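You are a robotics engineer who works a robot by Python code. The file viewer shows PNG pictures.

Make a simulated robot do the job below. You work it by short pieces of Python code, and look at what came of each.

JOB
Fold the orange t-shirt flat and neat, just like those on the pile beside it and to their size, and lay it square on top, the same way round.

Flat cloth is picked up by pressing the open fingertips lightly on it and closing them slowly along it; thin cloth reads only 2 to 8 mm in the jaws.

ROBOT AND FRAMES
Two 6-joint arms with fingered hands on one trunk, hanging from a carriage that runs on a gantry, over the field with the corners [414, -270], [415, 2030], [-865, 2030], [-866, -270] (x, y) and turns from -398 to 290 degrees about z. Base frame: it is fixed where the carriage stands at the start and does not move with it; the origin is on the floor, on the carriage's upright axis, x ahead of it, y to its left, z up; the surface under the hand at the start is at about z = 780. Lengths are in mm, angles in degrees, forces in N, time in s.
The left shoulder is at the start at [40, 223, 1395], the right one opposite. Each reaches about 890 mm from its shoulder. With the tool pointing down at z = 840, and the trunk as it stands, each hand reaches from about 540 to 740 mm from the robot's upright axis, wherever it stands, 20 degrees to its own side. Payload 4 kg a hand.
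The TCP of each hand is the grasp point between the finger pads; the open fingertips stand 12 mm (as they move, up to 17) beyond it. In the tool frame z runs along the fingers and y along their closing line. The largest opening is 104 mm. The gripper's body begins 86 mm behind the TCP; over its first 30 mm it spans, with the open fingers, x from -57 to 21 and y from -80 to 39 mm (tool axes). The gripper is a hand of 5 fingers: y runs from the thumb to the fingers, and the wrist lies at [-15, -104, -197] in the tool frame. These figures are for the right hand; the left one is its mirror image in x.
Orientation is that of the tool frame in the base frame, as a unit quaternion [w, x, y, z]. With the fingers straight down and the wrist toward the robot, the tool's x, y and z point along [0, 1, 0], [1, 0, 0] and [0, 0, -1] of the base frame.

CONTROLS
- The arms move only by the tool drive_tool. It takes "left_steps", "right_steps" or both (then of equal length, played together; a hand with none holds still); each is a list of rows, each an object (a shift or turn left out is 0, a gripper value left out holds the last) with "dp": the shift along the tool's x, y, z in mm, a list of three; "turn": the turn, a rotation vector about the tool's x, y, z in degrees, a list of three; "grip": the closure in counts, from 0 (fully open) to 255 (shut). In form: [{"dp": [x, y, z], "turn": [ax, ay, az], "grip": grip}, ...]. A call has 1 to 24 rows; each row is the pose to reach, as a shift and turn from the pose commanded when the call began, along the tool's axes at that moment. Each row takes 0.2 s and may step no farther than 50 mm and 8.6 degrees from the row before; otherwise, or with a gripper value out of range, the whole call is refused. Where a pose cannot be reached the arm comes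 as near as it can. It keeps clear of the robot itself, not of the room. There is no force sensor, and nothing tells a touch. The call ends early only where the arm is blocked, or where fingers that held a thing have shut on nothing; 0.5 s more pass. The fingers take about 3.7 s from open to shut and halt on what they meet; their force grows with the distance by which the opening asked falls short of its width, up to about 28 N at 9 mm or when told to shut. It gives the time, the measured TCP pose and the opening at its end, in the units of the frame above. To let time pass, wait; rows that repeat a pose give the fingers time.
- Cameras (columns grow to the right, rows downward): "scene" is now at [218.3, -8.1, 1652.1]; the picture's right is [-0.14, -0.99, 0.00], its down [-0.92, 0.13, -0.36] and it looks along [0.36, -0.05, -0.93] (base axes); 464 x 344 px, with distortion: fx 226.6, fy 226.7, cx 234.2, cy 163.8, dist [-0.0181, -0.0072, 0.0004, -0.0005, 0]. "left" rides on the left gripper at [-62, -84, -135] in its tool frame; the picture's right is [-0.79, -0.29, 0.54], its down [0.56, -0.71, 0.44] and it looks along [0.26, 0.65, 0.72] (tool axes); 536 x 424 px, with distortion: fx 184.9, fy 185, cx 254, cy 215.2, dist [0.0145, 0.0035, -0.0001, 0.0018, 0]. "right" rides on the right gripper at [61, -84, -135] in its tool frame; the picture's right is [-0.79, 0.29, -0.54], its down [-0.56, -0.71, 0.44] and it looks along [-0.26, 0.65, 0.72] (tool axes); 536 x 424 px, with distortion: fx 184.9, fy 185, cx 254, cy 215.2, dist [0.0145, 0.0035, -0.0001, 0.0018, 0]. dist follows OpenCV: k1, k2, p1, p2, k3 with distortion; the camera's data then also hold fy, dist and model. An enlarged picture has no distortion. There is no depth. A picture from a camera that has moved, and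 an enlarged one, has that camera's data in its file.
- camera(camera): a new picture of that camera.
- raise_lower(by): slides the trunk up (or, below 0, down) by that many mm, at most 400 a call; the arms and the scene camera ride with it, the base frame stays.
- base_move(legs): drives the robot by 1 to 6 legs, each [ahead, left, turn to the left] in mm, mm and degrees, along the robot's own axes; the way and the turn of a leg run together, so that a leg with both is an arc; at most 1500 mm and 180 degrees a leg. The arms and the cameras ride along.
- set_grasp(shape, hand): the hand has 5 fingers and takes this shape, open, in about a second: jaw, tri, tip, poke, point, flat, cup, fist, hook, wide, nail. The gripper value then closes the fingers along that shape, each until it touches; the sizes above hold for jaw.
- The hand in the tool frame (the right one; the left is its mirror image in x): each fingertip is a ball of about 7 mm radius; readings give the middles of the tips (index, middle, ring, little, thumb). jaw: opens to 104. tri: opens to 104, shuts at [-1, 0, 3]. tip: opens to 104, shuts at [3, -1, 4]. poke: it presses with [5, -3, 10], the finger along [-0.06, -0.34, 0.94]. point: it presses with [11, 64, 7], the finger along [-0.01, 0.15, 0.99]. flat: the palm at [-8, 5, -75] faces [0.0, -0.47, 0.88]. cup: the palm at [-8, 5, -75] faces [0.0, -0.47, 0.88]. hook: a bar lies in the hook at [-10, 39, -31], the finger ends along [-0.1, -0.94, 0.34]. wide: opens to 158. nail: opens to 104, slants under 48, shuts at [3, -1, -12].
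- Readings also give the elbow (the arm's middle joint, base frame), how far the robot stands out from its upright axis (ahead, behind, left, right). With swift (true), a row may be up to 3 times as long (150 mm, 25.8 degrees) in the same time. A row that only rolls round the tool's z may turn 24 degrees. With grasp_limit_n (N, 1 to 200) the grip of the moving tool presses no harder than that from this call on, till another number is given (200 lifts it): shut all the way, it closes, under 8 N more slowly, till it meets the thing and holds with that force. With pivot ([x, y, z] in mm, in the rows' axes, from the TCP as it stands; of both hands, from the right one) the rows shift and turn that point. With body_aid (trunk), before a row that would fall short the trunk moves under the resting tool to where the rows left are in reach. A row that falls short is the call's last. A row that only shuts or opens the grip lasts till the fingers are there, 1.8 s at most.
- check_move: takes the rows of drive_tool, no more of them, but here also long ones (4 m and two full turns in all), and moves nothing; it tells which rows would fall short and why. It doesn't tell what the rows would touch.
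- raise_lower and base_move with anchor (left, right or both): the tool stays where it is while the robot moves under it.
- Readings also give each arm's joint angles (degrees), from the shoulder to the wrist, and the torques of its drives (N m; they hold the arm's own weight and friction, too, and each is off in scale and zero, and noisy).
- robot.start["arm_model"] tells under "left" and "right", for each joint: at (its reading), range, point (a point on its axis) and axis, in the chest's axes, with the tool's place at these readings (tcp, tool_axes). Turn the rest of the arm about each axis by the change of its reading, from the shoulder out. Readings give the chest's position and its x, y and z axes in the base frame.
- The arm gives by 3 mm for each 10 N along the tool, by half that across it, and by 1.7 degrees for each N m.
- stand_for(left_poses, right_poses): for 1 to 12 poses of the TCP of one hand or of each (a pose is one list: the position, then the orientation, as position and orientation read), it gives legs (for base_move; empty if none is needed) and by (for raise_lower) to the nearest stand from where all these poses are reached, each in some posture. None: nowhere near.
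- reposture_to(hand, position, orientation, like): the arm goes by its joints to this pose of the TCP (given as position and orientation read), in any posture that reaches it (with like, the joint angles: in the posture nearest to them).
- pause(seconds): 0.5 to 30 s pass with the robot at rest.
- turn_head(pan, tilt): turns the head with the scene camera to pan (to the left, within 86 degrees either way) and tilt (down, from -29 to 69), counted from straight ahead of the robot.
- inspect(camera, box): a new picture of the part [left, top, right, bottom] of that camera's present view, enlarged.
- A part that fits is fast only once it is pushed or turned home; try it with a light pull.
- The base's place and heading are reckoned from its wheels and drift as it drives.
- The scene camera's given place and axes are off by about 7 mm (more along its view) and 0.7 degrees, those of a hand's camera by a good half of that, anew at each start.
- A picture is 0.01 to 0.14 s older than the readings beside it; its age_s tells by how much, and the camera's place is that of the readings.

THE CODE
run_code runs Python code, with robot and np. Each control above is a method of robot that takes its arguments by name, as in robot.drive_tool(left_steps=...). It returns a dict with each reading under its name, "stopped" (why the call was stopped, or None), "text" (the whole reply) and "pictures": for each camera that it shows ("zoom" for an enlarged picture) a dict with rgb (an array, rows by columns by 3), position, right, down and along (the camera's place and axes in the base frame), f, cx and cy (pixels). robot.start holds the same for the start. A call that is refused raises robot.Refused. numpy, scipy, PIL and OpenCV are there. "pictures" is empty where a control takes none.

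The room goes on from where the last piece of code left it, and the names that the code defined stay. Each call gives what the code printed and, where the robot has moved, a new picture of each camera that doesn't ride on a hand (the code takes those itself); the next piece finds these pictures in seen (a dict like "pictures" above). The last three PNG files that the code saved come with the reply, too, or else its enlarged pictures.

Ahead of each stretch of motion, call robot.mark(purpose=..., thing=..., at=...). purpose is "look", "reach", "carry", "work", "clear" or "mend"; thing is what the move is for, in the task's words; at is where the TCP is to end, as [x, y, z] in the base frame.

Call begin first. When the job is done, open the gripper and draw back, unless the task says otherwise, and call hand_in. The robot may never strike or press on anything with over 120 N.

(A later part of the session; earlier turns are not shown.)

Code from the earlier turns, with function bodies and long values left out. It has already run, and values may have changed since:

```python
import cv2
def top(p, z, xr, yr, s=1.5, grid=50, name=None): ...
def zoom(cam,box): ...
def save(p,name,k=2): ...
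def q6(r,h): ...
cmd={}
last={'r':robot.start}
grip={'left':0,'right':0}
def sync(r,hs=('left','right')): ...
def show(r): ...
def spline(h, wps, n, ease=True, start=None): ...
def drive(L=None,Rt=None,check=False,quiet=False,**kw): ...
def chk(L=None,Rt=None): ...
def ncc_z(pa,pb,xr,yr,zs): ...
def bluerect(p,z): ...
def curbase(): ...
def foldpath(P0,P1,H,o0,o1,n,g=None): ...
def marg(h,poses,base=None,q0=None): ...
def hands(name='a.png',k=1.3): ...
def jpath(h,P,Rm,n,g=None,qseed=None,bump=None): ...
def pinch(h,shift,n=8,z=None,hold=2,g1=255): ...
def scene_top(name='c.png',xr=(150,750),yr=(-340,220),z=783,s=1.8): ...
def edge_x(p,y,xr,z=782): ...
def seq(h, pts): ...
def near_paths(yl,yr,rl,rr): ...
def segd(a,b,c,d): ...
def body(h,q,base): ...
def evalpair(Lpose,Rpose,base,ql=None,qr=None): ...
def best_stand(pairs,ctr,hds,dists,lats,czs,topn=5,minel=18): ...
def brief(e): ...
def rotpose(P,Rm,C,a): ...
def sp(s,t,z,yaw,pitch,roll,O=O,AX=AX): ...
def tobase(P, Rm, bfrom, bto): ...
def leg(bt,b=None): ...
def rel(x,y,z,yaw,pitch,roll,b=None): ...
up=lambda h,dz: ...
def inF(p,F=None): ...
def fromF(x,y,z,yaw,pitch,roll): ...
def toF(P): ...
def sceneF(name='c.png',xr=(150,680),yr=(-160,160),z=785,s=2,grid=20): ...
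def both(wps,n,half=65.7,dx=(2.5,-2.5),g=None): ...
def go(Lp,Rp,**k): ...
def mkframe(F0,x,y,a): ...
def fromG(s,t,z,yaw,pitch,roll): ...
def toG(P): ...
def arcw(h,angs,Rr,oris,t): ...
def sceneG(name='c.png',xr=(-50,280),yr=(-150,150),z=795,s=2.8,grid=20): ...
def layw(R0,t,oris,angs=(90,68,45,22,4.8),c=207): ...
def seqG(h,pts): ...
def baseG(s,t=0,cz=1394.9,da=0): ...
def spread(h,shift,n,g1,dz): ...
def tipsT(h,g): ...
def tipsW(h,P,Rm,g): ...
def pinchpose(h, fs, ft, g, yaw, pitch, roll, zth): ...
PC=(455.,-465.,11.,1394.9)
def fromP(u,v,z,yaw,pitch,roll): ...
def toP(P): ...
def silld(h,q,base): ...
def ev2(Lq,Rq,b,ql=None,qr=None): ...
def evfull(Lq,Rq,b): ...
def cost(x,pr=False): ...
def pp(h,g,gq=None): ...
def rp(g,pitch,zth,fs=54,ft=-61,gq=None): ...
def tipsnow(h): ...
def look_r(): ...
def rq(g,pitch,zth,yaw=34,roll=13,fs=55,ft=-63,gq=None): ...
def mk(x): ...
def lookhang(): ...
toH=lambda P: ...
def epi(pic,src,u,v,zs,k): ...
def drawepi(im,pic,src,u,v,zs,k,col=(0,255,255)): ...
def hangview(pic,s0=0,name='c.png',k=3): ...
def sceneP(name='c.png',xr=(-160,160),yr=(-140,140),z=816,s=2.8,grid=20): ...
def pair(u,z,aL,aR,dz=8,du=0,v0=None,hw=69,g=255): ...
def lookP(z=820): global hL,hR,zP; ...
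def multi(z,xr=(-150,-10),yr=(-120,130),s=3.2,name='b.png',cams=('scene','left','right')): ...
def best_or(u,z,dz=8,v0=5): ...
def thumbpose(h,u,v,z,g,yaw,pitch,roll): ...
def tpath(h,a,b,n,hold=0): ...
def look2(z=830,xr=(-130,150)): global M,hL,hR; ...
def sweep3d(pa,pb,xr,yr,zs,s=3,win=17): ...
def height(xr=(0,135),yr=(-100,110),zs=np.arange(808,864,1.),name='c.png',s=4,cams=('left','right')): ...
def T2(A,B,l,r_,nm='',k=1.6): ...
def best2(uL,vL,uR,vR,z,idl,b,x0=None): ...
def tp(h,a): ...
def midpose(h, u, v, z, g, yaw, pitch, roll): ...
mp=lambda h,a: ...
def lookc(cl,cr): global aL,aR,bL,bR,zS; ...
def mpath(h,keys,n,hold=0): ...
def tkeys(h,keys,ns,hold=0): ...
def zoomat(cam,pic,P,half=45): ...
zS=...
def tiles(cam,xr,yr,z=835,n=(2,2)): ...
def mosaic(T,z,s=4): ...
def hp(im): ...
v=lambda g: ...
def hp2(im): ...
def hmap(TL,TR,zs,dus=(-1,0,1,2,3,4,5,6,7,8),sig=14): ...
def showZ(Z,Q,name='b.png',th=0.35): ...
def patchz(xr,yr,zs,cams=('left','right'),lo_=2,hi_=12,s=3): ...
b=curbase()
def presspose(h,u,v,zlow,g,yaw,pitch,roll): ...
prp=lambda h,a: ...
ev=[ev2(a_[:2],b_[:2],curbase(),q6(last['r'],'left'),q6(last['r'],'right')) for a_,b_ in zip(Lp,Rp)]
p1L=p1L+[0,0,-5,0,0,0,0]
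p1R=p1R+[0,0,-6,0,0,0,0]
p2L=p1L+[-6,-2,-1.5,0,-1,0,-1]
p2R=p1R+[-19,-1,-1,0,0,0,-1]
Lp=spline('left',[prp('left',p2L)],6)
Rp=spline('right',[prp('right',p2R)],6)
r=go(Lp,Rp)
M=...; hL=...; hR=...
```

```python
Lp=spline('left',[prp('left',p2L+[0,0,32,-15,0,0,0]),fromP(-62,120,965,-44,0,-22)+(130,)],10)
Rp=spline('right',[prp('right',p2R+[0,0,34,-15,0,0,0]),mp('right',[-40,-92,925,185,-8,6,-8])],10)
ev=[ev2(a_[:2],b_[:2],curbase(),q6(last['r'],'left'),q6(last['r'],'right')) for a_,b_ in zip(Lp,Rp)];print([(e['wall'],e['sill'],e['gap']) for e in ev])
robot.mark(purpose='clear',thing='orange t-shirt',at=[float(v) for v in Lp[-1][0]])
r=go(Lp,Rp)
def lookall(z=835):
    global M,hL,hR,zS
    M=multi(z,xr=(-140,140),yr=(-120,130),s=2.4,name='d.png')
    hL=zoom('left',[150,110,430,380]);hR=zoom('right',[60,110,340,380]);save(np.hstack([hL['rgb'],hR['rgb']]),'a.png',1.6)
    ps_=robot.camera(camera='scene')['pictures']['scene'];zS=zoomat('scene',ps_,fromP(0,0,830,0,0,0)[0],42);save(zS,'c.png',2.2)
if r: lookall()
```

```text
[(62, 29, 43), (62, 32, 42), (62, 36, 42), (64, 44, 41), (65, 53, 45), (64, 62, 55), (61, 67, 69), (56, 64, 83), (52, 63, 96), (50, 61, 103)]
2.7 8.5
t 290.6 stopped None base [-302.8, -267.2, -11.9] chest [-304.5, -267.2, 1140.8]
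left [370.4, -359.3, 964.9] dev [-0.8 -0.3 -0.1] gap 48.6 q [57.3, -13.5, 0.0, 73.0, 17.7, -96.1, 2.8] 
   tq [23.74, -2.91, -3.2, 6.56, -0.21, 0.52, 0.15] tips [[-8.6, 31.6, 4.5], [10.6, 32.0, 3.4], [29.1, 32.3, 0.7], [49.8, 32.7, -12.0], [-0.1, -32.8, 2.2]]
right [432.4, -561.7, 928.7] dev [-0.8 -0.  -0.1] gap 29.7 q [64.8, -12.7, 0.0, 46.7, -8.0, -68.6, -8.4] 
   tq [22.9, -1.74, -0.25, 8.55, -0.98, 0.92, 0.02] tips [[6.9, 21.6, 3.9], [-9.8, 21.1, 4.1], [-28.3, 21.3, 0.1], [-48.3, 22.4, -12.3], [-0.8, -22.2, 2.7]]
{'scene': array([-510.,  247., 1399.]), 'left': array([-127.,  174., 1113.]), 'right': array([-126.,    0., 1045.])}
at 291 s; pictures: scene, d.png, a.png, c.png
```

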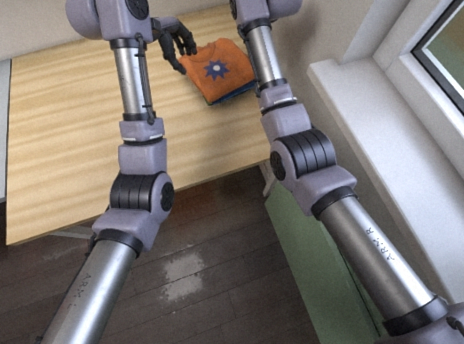

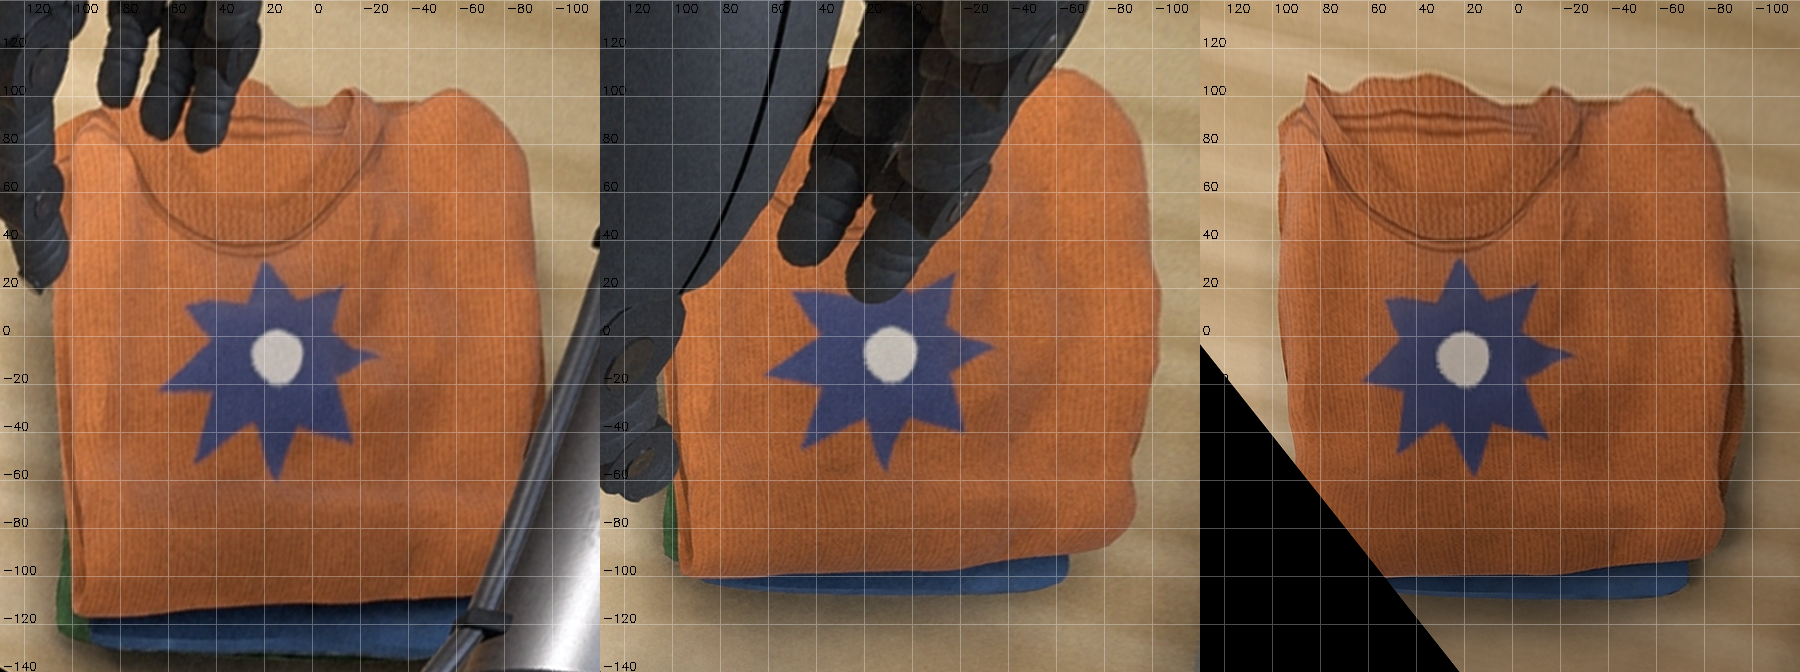

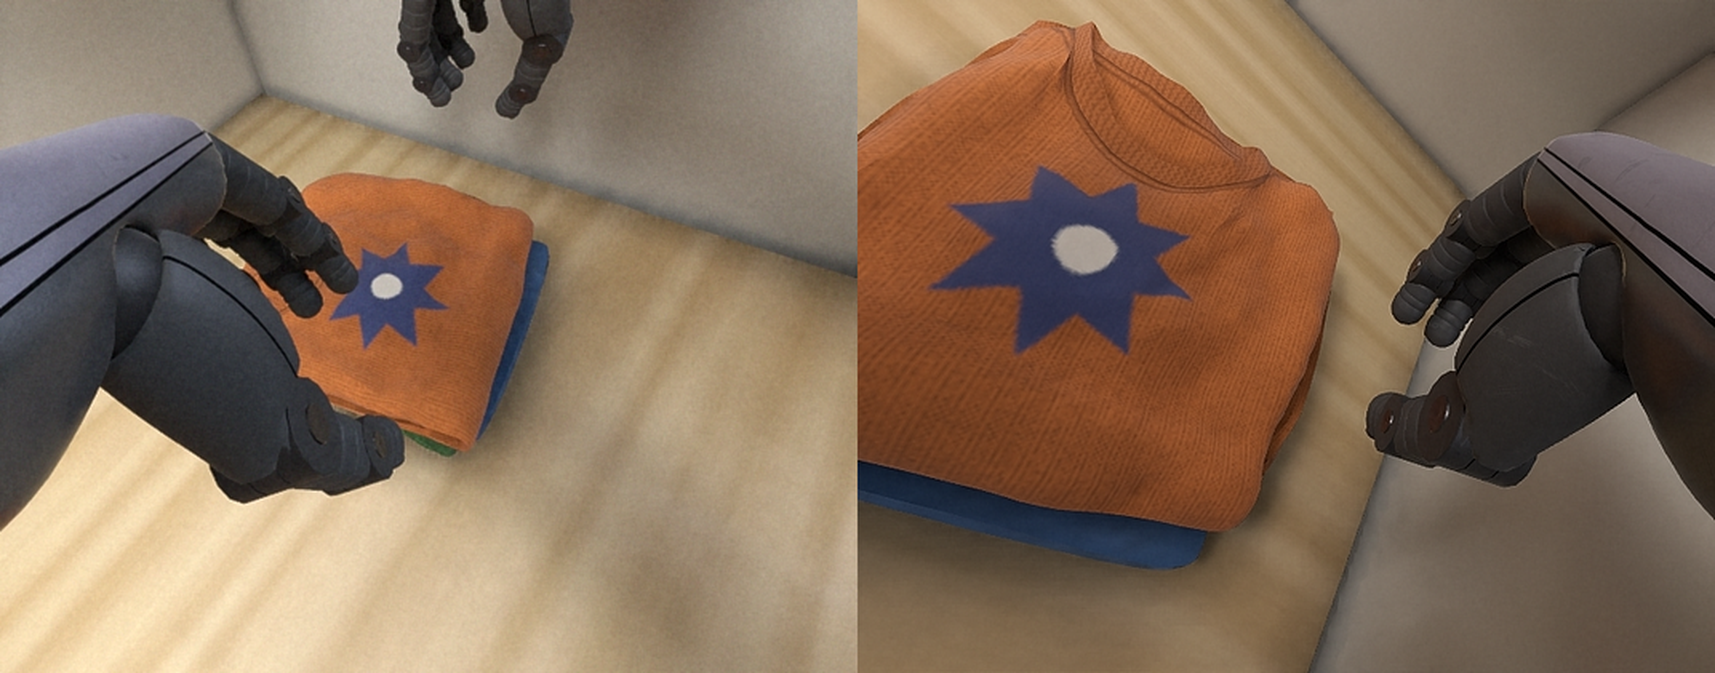

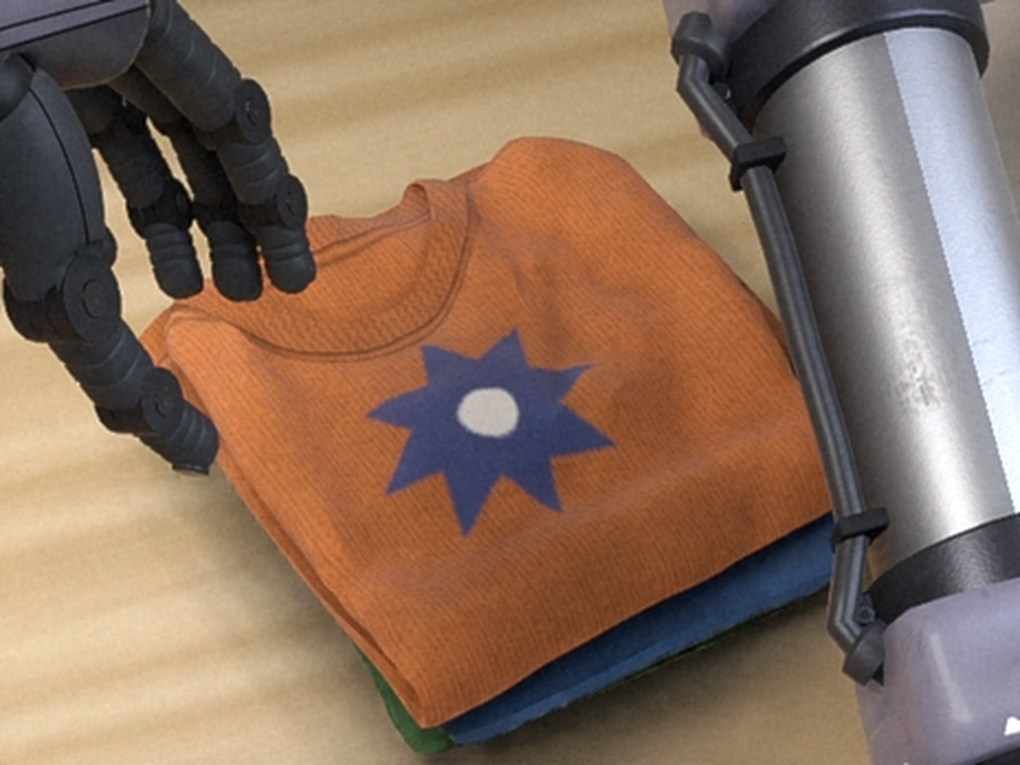

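```python
t1=np.array([-24,-114,829,198,-10,6,-12.]);t2=t1+[0,29,1,0,0,0,0]
print([toP(w_).round(0).tolist() for w_ in tipsW('right',*mp('right',t1))],[w_.round(0).tolist() for w_ in tipsW('right',*mp('right',t1))])
R1=spline('right',[mp('right',[-27,-112,880,195,-10,6,-11]),mp('right',t1+[0,-1,8,0,0,0,0]),mp('right',t1+[0,8,0,0,0,0,0]),mp('right',t2)],14)
ev=[ev2(cmd['left'],b_[:2],curbase(),q6(last['r'],'left'),q6(last['r'],'right')) for b_ in R1];print([(e['wall'],e['sill'],e['gap'],e['mr']) for e in ev],chk(None,R1)[0])
print([toP(p[0]).round().tolist() for p in R1])
```

```text
[[-4.0, -110.0, 829.0], [-7.0, -126.0, 832.0], [-9.0, -142.0, 840.0], [-13.0, -158.0, 856.0], [-43.0, -110.0, 828.0]] [[472.0, -573.0, 829.0], [472.0, -590.0, 832.0], [473.0, -606.0, 840.0], [473.0, -623.0, 856.0], [434.0, -581.0, 828.0]]
[(48, 60, 102, 10.4), (46, 59, 101, 10.6), (43, 58, 100, 10.8), (40, 57, 98, 11.0), (37, 56, 96, 11.2), (35, 56, 93, 11.2), (34, 56, 87, 11.3), (33, 55, 82, 11.4), (33, 55, 78, 11.5), (33, 56, 75, 11.5), (42, 59, 67, 10.7), (50, 63, 60, 10.0), (57, 67, 55, 9.3), (62, 69, 51, 8.8)] {}
[[-38.0, -93.0, 926.0], [-37.0, -96.0, 921.0], [-34.0, -100.0, 915.0], [-32.0, -104.0, 907.0], [-29.0, -107.0, 898.0], [-27.0, -110.0, 888.0], [-26.0, -111.0, 876.0], [-25.0, -113.0, 862.0], [-24.0, -113.0, 849.0], [-24.0, -113.0, 839.0], [-24.0, -104.0, 833.0], [-24.0, -96.0, 833.0], [-24.0, -89.0, 833.0], [-24.0, -83.0, 834.0]]
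at 291 s; pictures: scene
```

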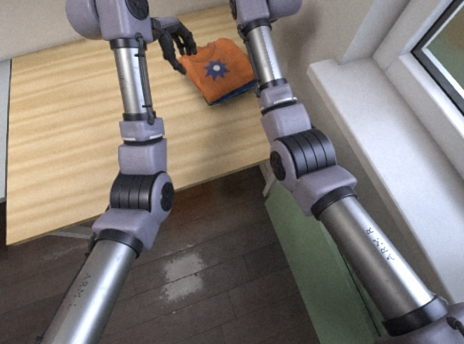

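```python
R1=spline('right',[mp('right',[-27,-112,880,195,-10,6,-11]),mp('right',t1+[0,0,2,0,0,0,0])],8)+mpath('right',[t1+[0,3,0,0,0,0,0],t2],5)
robot.mark(purpose='work',thing='orange t-shirt',at=[float(v) for v in R1[-1][0]])
d,t=chk(None,R1);print(d)
if not d:
    r=drive(None,R1);lookall()
```

```text
{}
t 293.6 stopped None base [-302.8, -267.2, -11.9] chest [-304.6, -267.0, 1140.8]
left [370.3, -359.2, 964.7] dev [-0.9 -0.2 -0.3] gap 48.8 q [57.3, -13.5, 0.0, 72.9, 17.7, -96.1, 2.8] 
   tq [23.14, -3.24, -3.0, 6.91, -0.26, 0.63, 0.17] tips [[-8.6, 31.6, 4.5], [10.6, 32.0, 3.4], [29.1, 32.3, 0.7], [49.8, 32.7, -12.0], [0.6, -33.9, 2.9]]
right [446.7, -551.7, 833.4] dev [-1.  -0.2 -0.2] gap 22.9 q [63.9, -14.2, 0.0, 28.3, -17.2, -49.8, -1.1] 
   tq [23.44, -2.06, -0.14, 8.08, -1.05, 0.86, 0.05] tips [[6.9, 18.0, 3.9], [-9.6, 19.1, 3.9], [-27.6, 18.9, -0.8], [-46.5, 19.7, -12.1], [0.2, -18.8, 2.8]]
{'scene': array([-510.,  247., 1398.]), 'left': array([-127.,  174., 1113.]), 'right': array([-105.,   18.,  944.])}
at 294 s; pictures: scene, d.png, a.png, c.png
```

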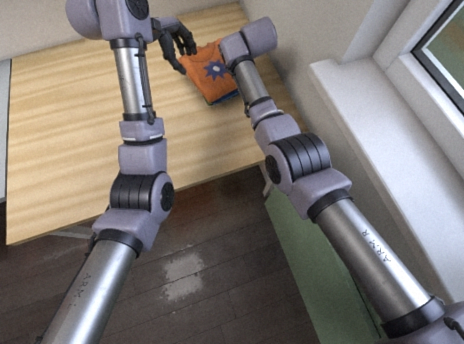

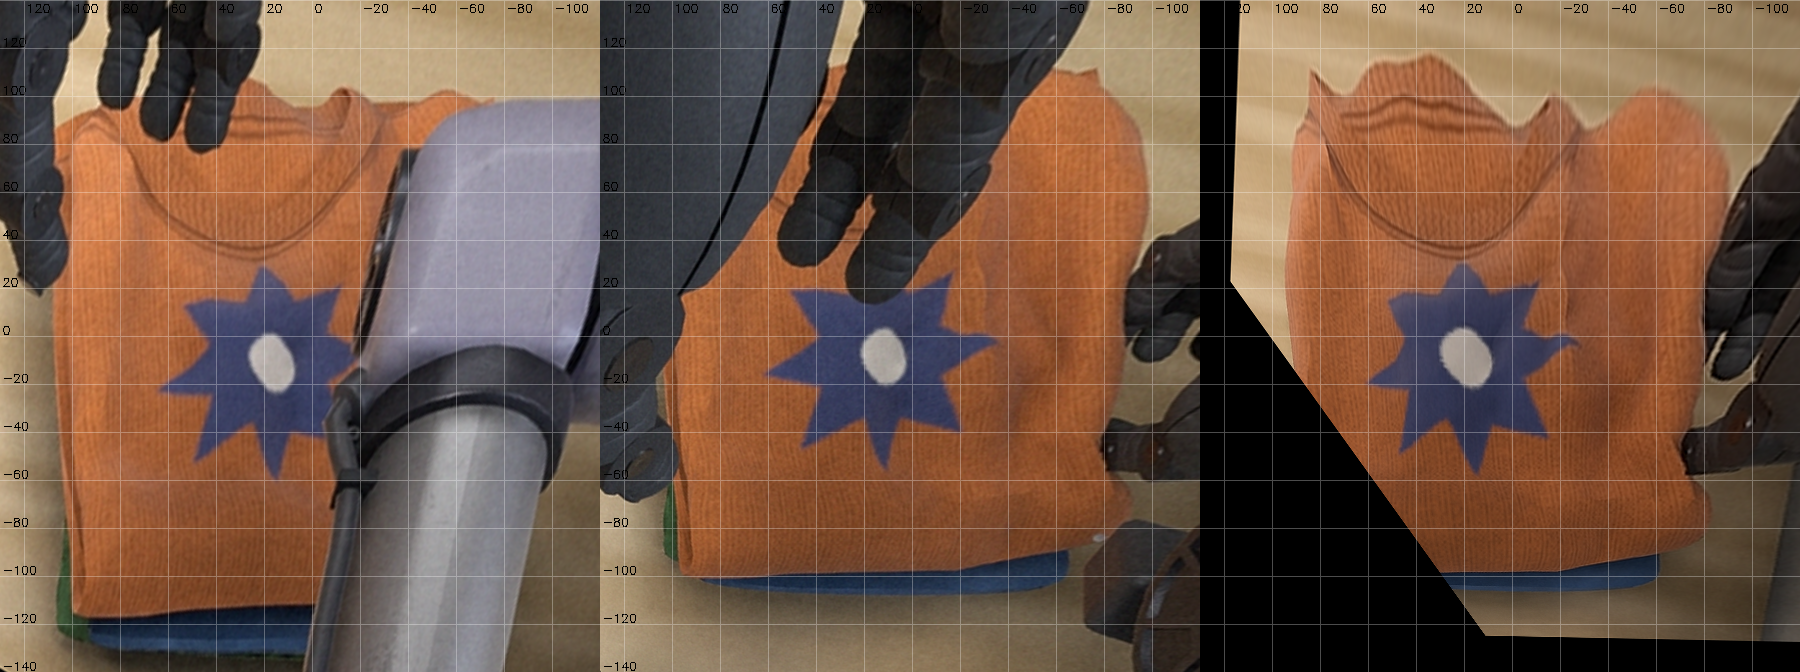

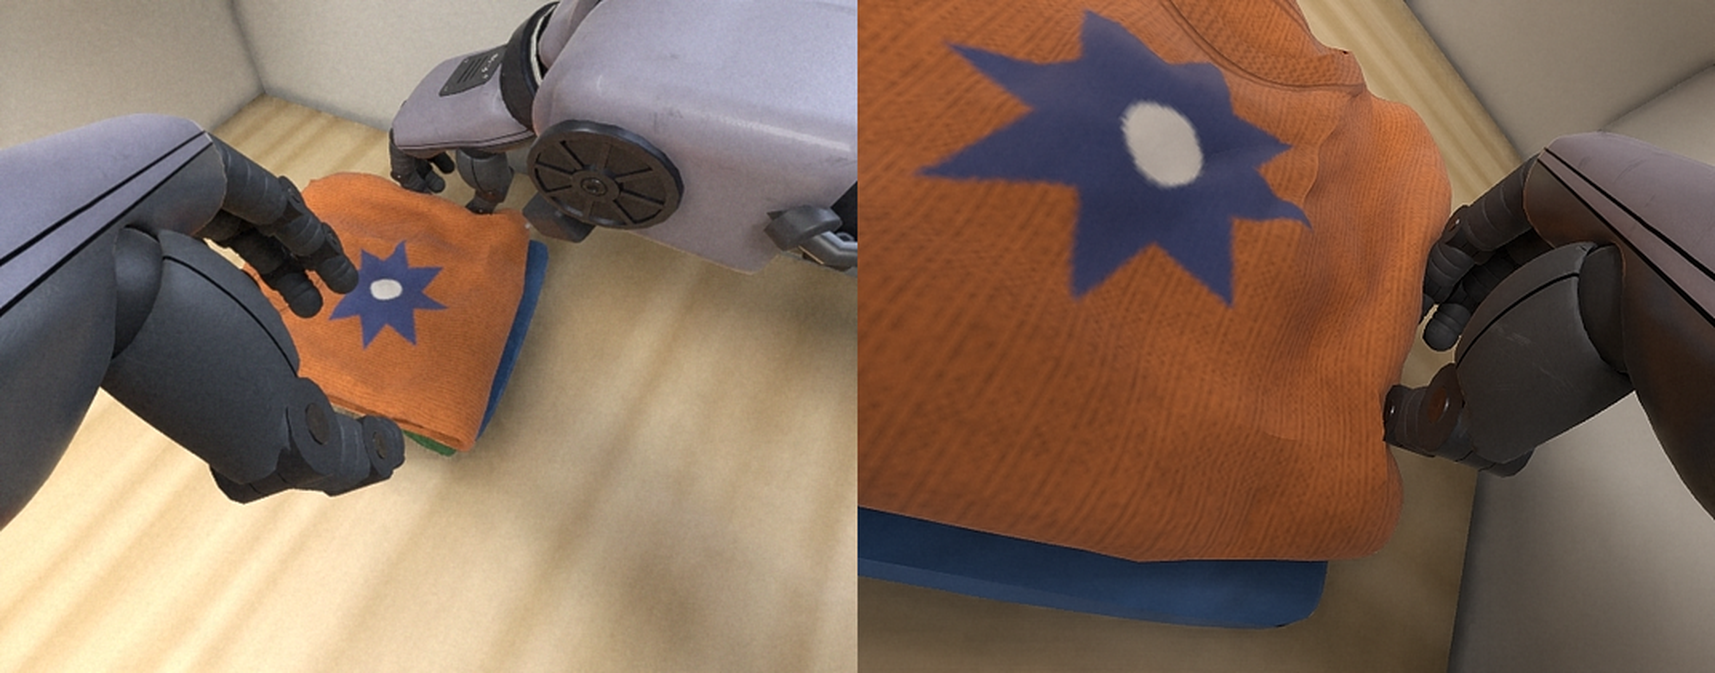

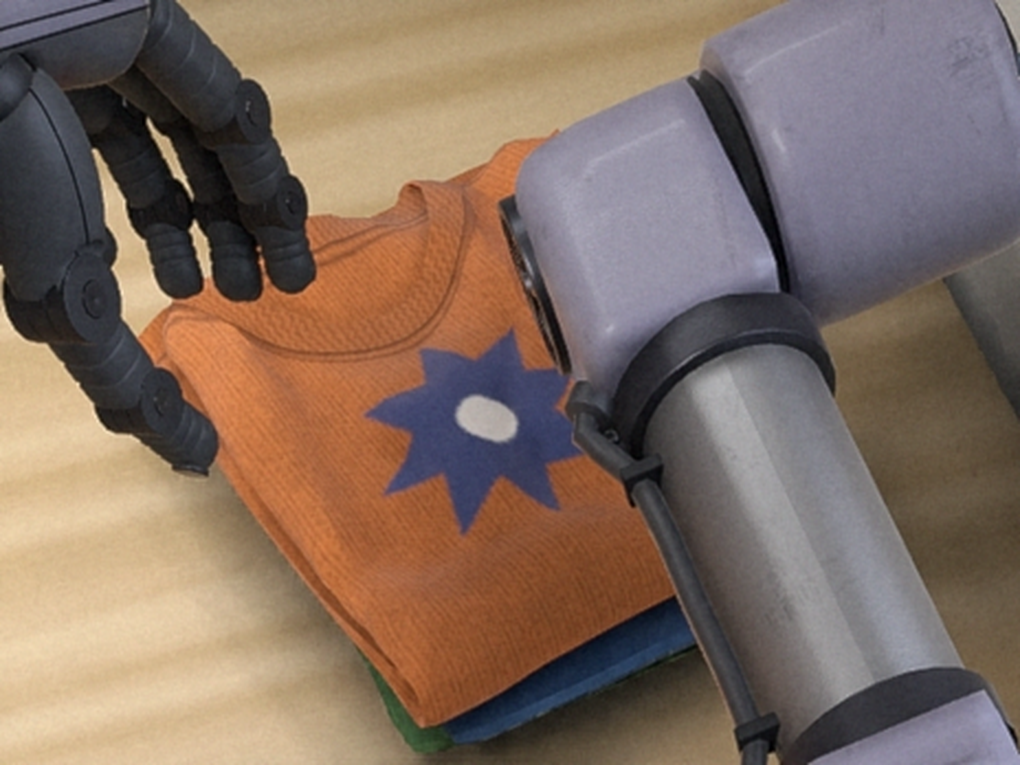

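```python
Ra=mpath('right',[t2,t1+[0,3,3,0,0,0,0]],3)
P0=Ra[-1];g0=grip['right'];grip['right']=198
Rb=spline('right',[mp('right',[-27,-112,872,180,-10,6,-11]),fromP(-62,-68,990,0,0,-2)+(0,)],14,start=(P0[0],P0[1]));grip['right']=g0
Rp=Ra+Rb
Lp=spline('left',[fromP(-62,165,995,-44,0,-22)+(0,)],len(Rp))
ev=[ev2(a_[:2],b_[:2],curbase(),q6(last['r'],'left'),q6(last['r'],'right')) for a_,b_ in zip(Lp,Rp)];print([(e['wall'],e['sill'],e['gap']) for e in ev])
robot.mark(purpose='clear',thing='orange t-shirt',at=[float(v) for v in Rp[-1][0]])
r=go(Lp,Rp)
if r: lookall()
```

```text
[(54, 65, 58), (45, 61, 66), (37, 57, 75), (36, 57, 79), (35, 56, 84), (35, 56, 91), (35, 56, 99), (35, 55, 112), (36, 54, 124), (37, 54, 132), (35, 55, 140), (35, 55, 148), (35, 56, 154), (35, 57, 160), (36, 58, 164), (38, 59, 168), (38, 60, 169)]
9.6 9.6
t 297.5 stopped None base [-302.8, -267.2, -11.9] chest [-304.6, -267.1, 1140.8]
left [362.1, -314.8, 994.8] dev [-0.6  0.1 -0.2] gap 96.6 q [57.4, -8.9, 0.0, 80.4, 22.4, -103.5, 4.5] 
   tq [22.86, -2.79, -3.09, 6.01, -0.23, 0.59, 0.19] tips [[-10.8, 57.5, 2.9], [9.9, 58.6, 4.1], [30.9, 58.8, -0.6], [54.3, 55.8, -17.6], [0.1, -60.6, 1.5]]
right [407.1, -543.2, 989.8] dev [-0.   0.4 -0.2] gap 84.9 q [71.4, -11.4, 0.0, 49.0, 2.5, -84.2, -13.0] 
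   tq [24.06, -0.32, -0.27, 7.57, -0.68, 0.85, 0.02] tips [[9.6, 47.7, 4.2], [-9.9, 48.3, 3.5], [-31.4, 48.3, 0.3], [-53.2, 46.0, -13.6], [-0.5, -50.5, 3.5]]
{'scene': array([-510.,  247., 1398.]), 'left': array([-127.,  219., 1143.]), 'right': array([-147.,   -1., 1123.])}
at 302 s; pictures: scene, d.png, a.png, c.png
```

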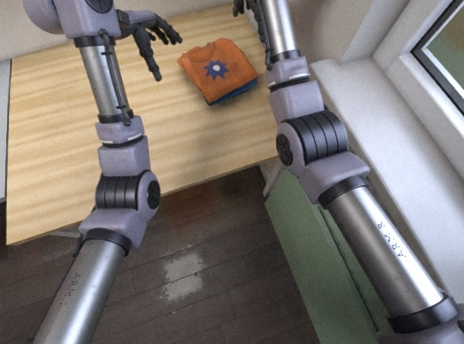

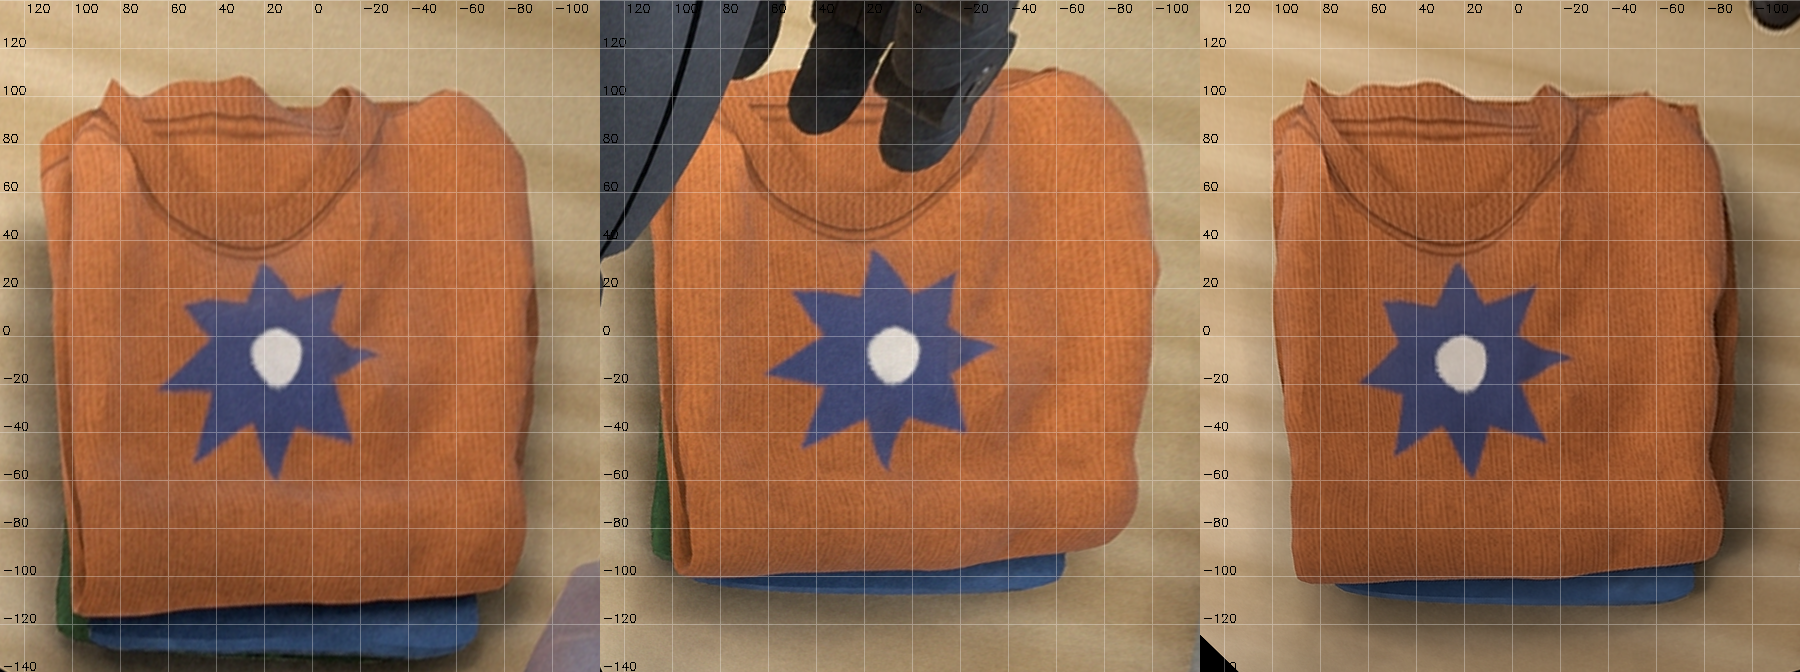

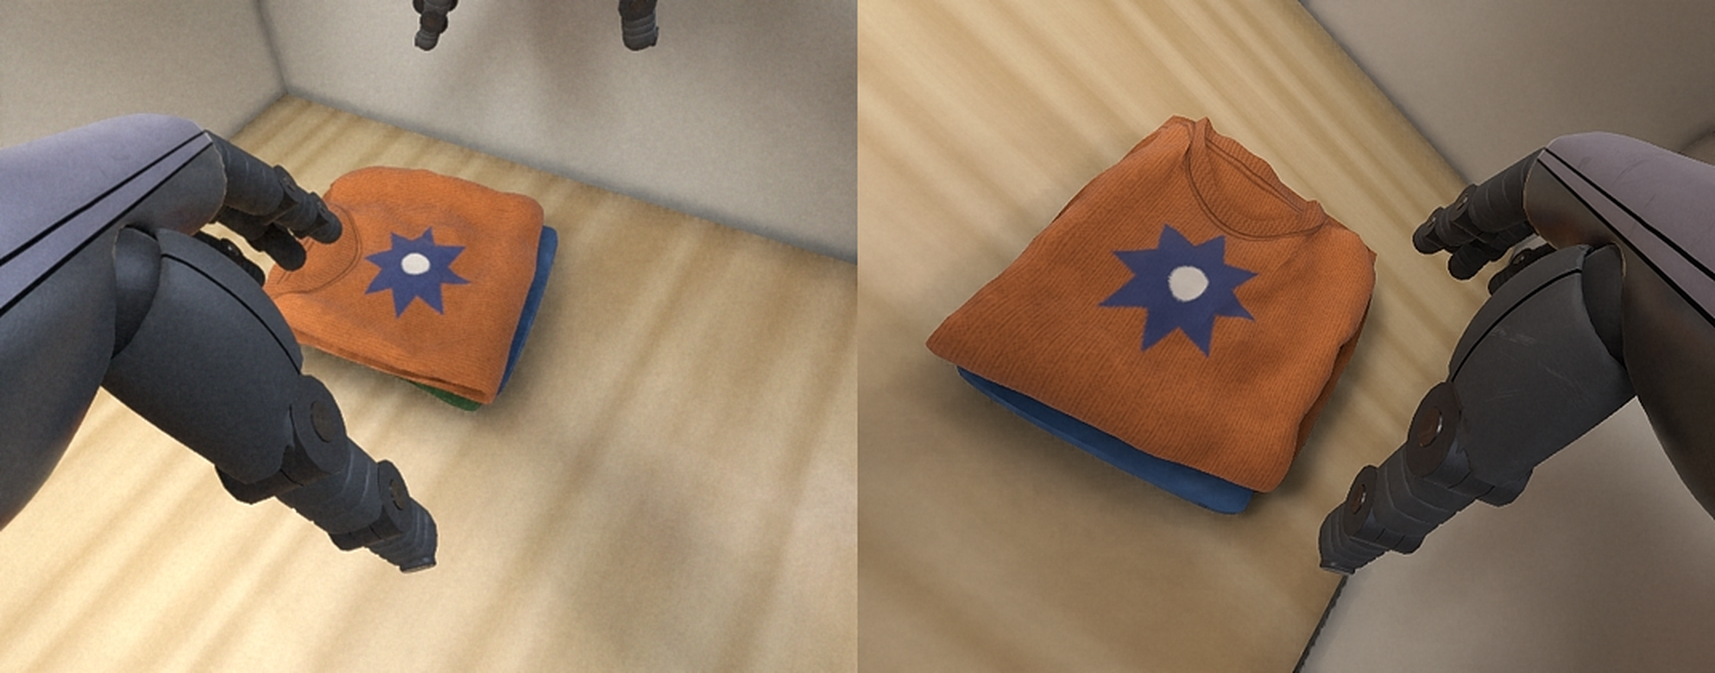

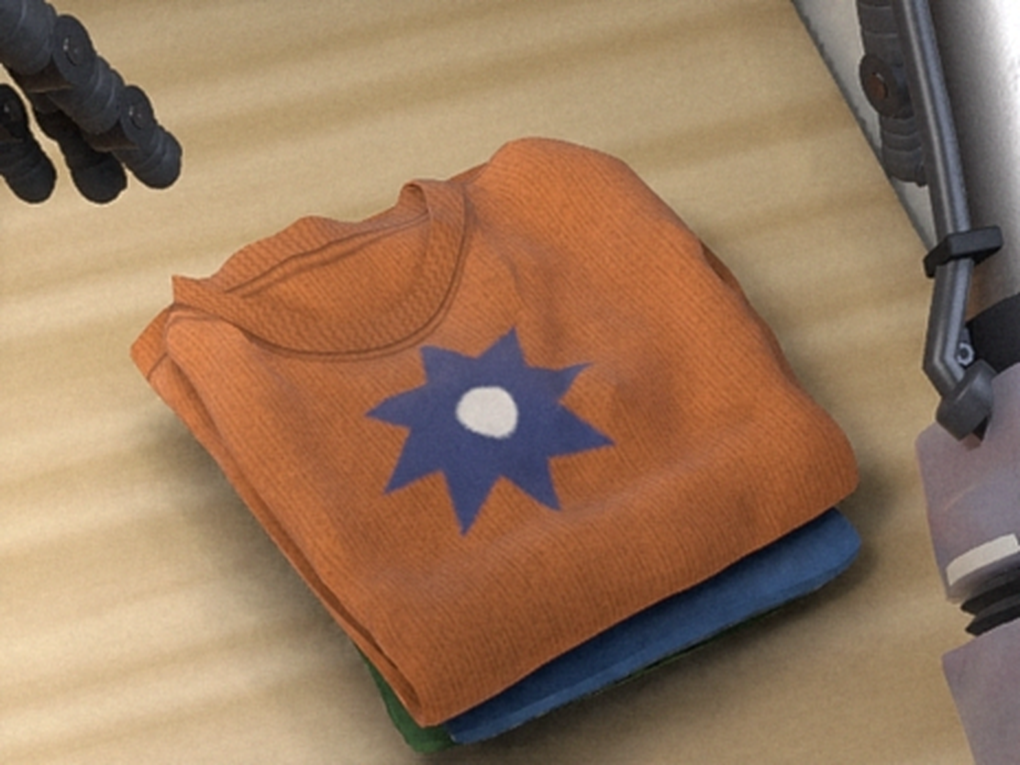

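```python
XR=(-120,120);YR=(-120,120)
TL=tiles('left',XR,YR,n=(3,3));TR=tiles('right',XR,YR,n=(3,3))
zs=np.arange(820,870,1.);C=hmap(TL,TR,zs,np.arange(2,7.1,0.5));Cm=C.max(1);Z=zs[Cm.argmax(0)];Q=Cm.max(0);showZ(Z,Q)
for nm,T_ in(('right',TR),):
    im=mosaic(T_,836).astype(float)+1;m=(((im[...,0]-im[...,1])/(im[...,0]+im[...,1]))>0.2).astype('u1');m=cv2.morphologyEx(m,cv2.MORPH_CLOSE,np.ones((9,9),'u1'))
    c=max(cv2.findContours(m,cv2.RETR_EXTERNAL,cv2.CHAIN_APPROX_NONE)[0],key=cv2.contourArea)[:,0];P=np.c_[120-c[:,1]/4,120-c[:,0]/4].astype('f4')
    rc=cv2.minAreaRect(P);print(nm,rc,'fill',cv2.contourArea(P)/(rc[1][0]*rc[1][1]))
zz=inF(zS,PC);im=top(zz,832,(-140,130),(-125,130),3,grid=0).astype(float)+1;m=(((im[...,0]-im[...,1])/(im[...,0]+im[...,1]))>0.19).astype('u1');m=cv2.morphologyEx(m,cv2.MORPH_OPEN,np.ones((5,5),'u1'))
c=max(cv2.findContours(m,cv2.RETR_EXTERNAL,cv2.CHAIN_APPROX_NONE)[0],key=cv2.contourArea)[:,0];P=np.c_[130-c[:,1]/3,130-c[:,0]/3].astype('f4');rc=cv2.minAreaRect(P);print('scene',rc,cv2.contourArea(P)/(rc[1][0]*rc[1][1]))
save(robot.camera(camera='scene')['pictures']['scene'],'a.png',2)
```

```text
right ((1.6271209716796875, 2.4725341796875), (208.782470703125, 192.99893188476562), 0.1878543496131897) fill 0.91427986688523
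scene ((0.927276611328125, 5.90423583984375), (224.35777282714844, 203.8369598388672), 3.1916263103485107) 0.9094851508781455
at 310 s; pictures: b.png, a.png
```

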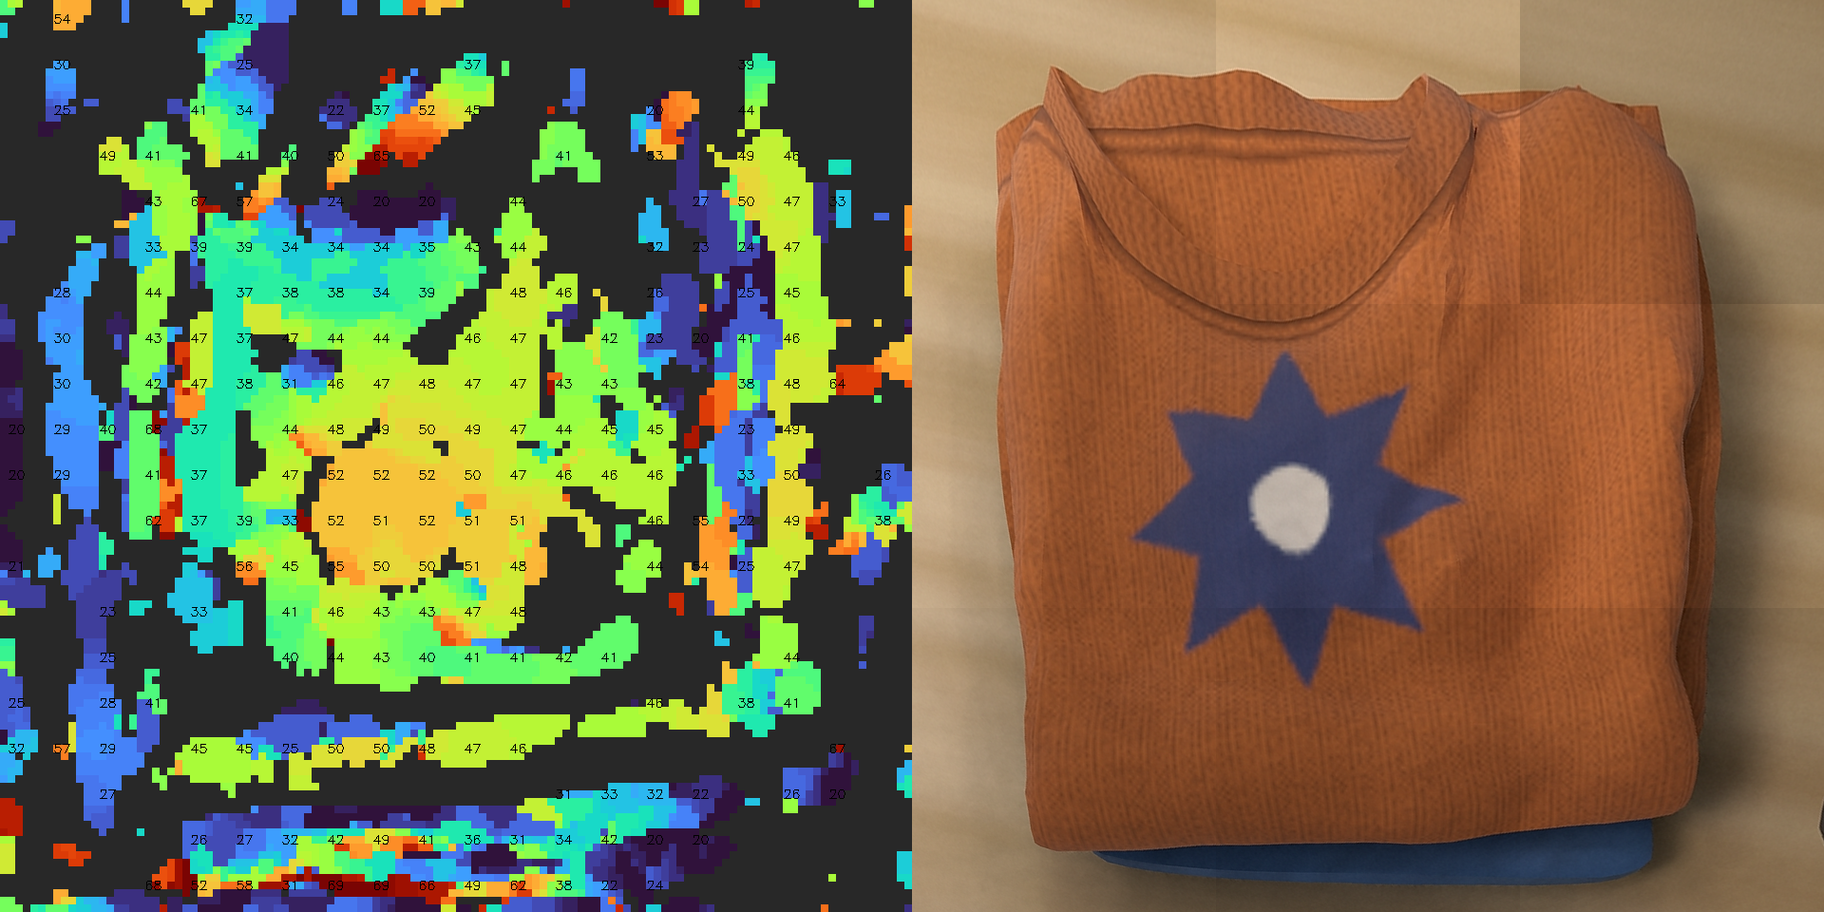

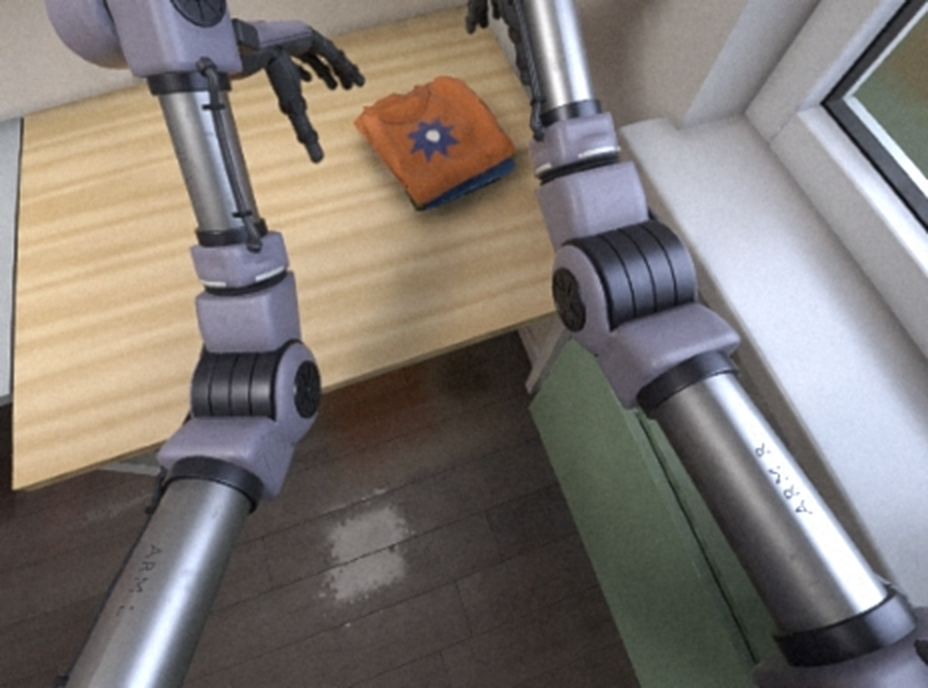

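Request:
hand_in()

```text
Handed in.
```

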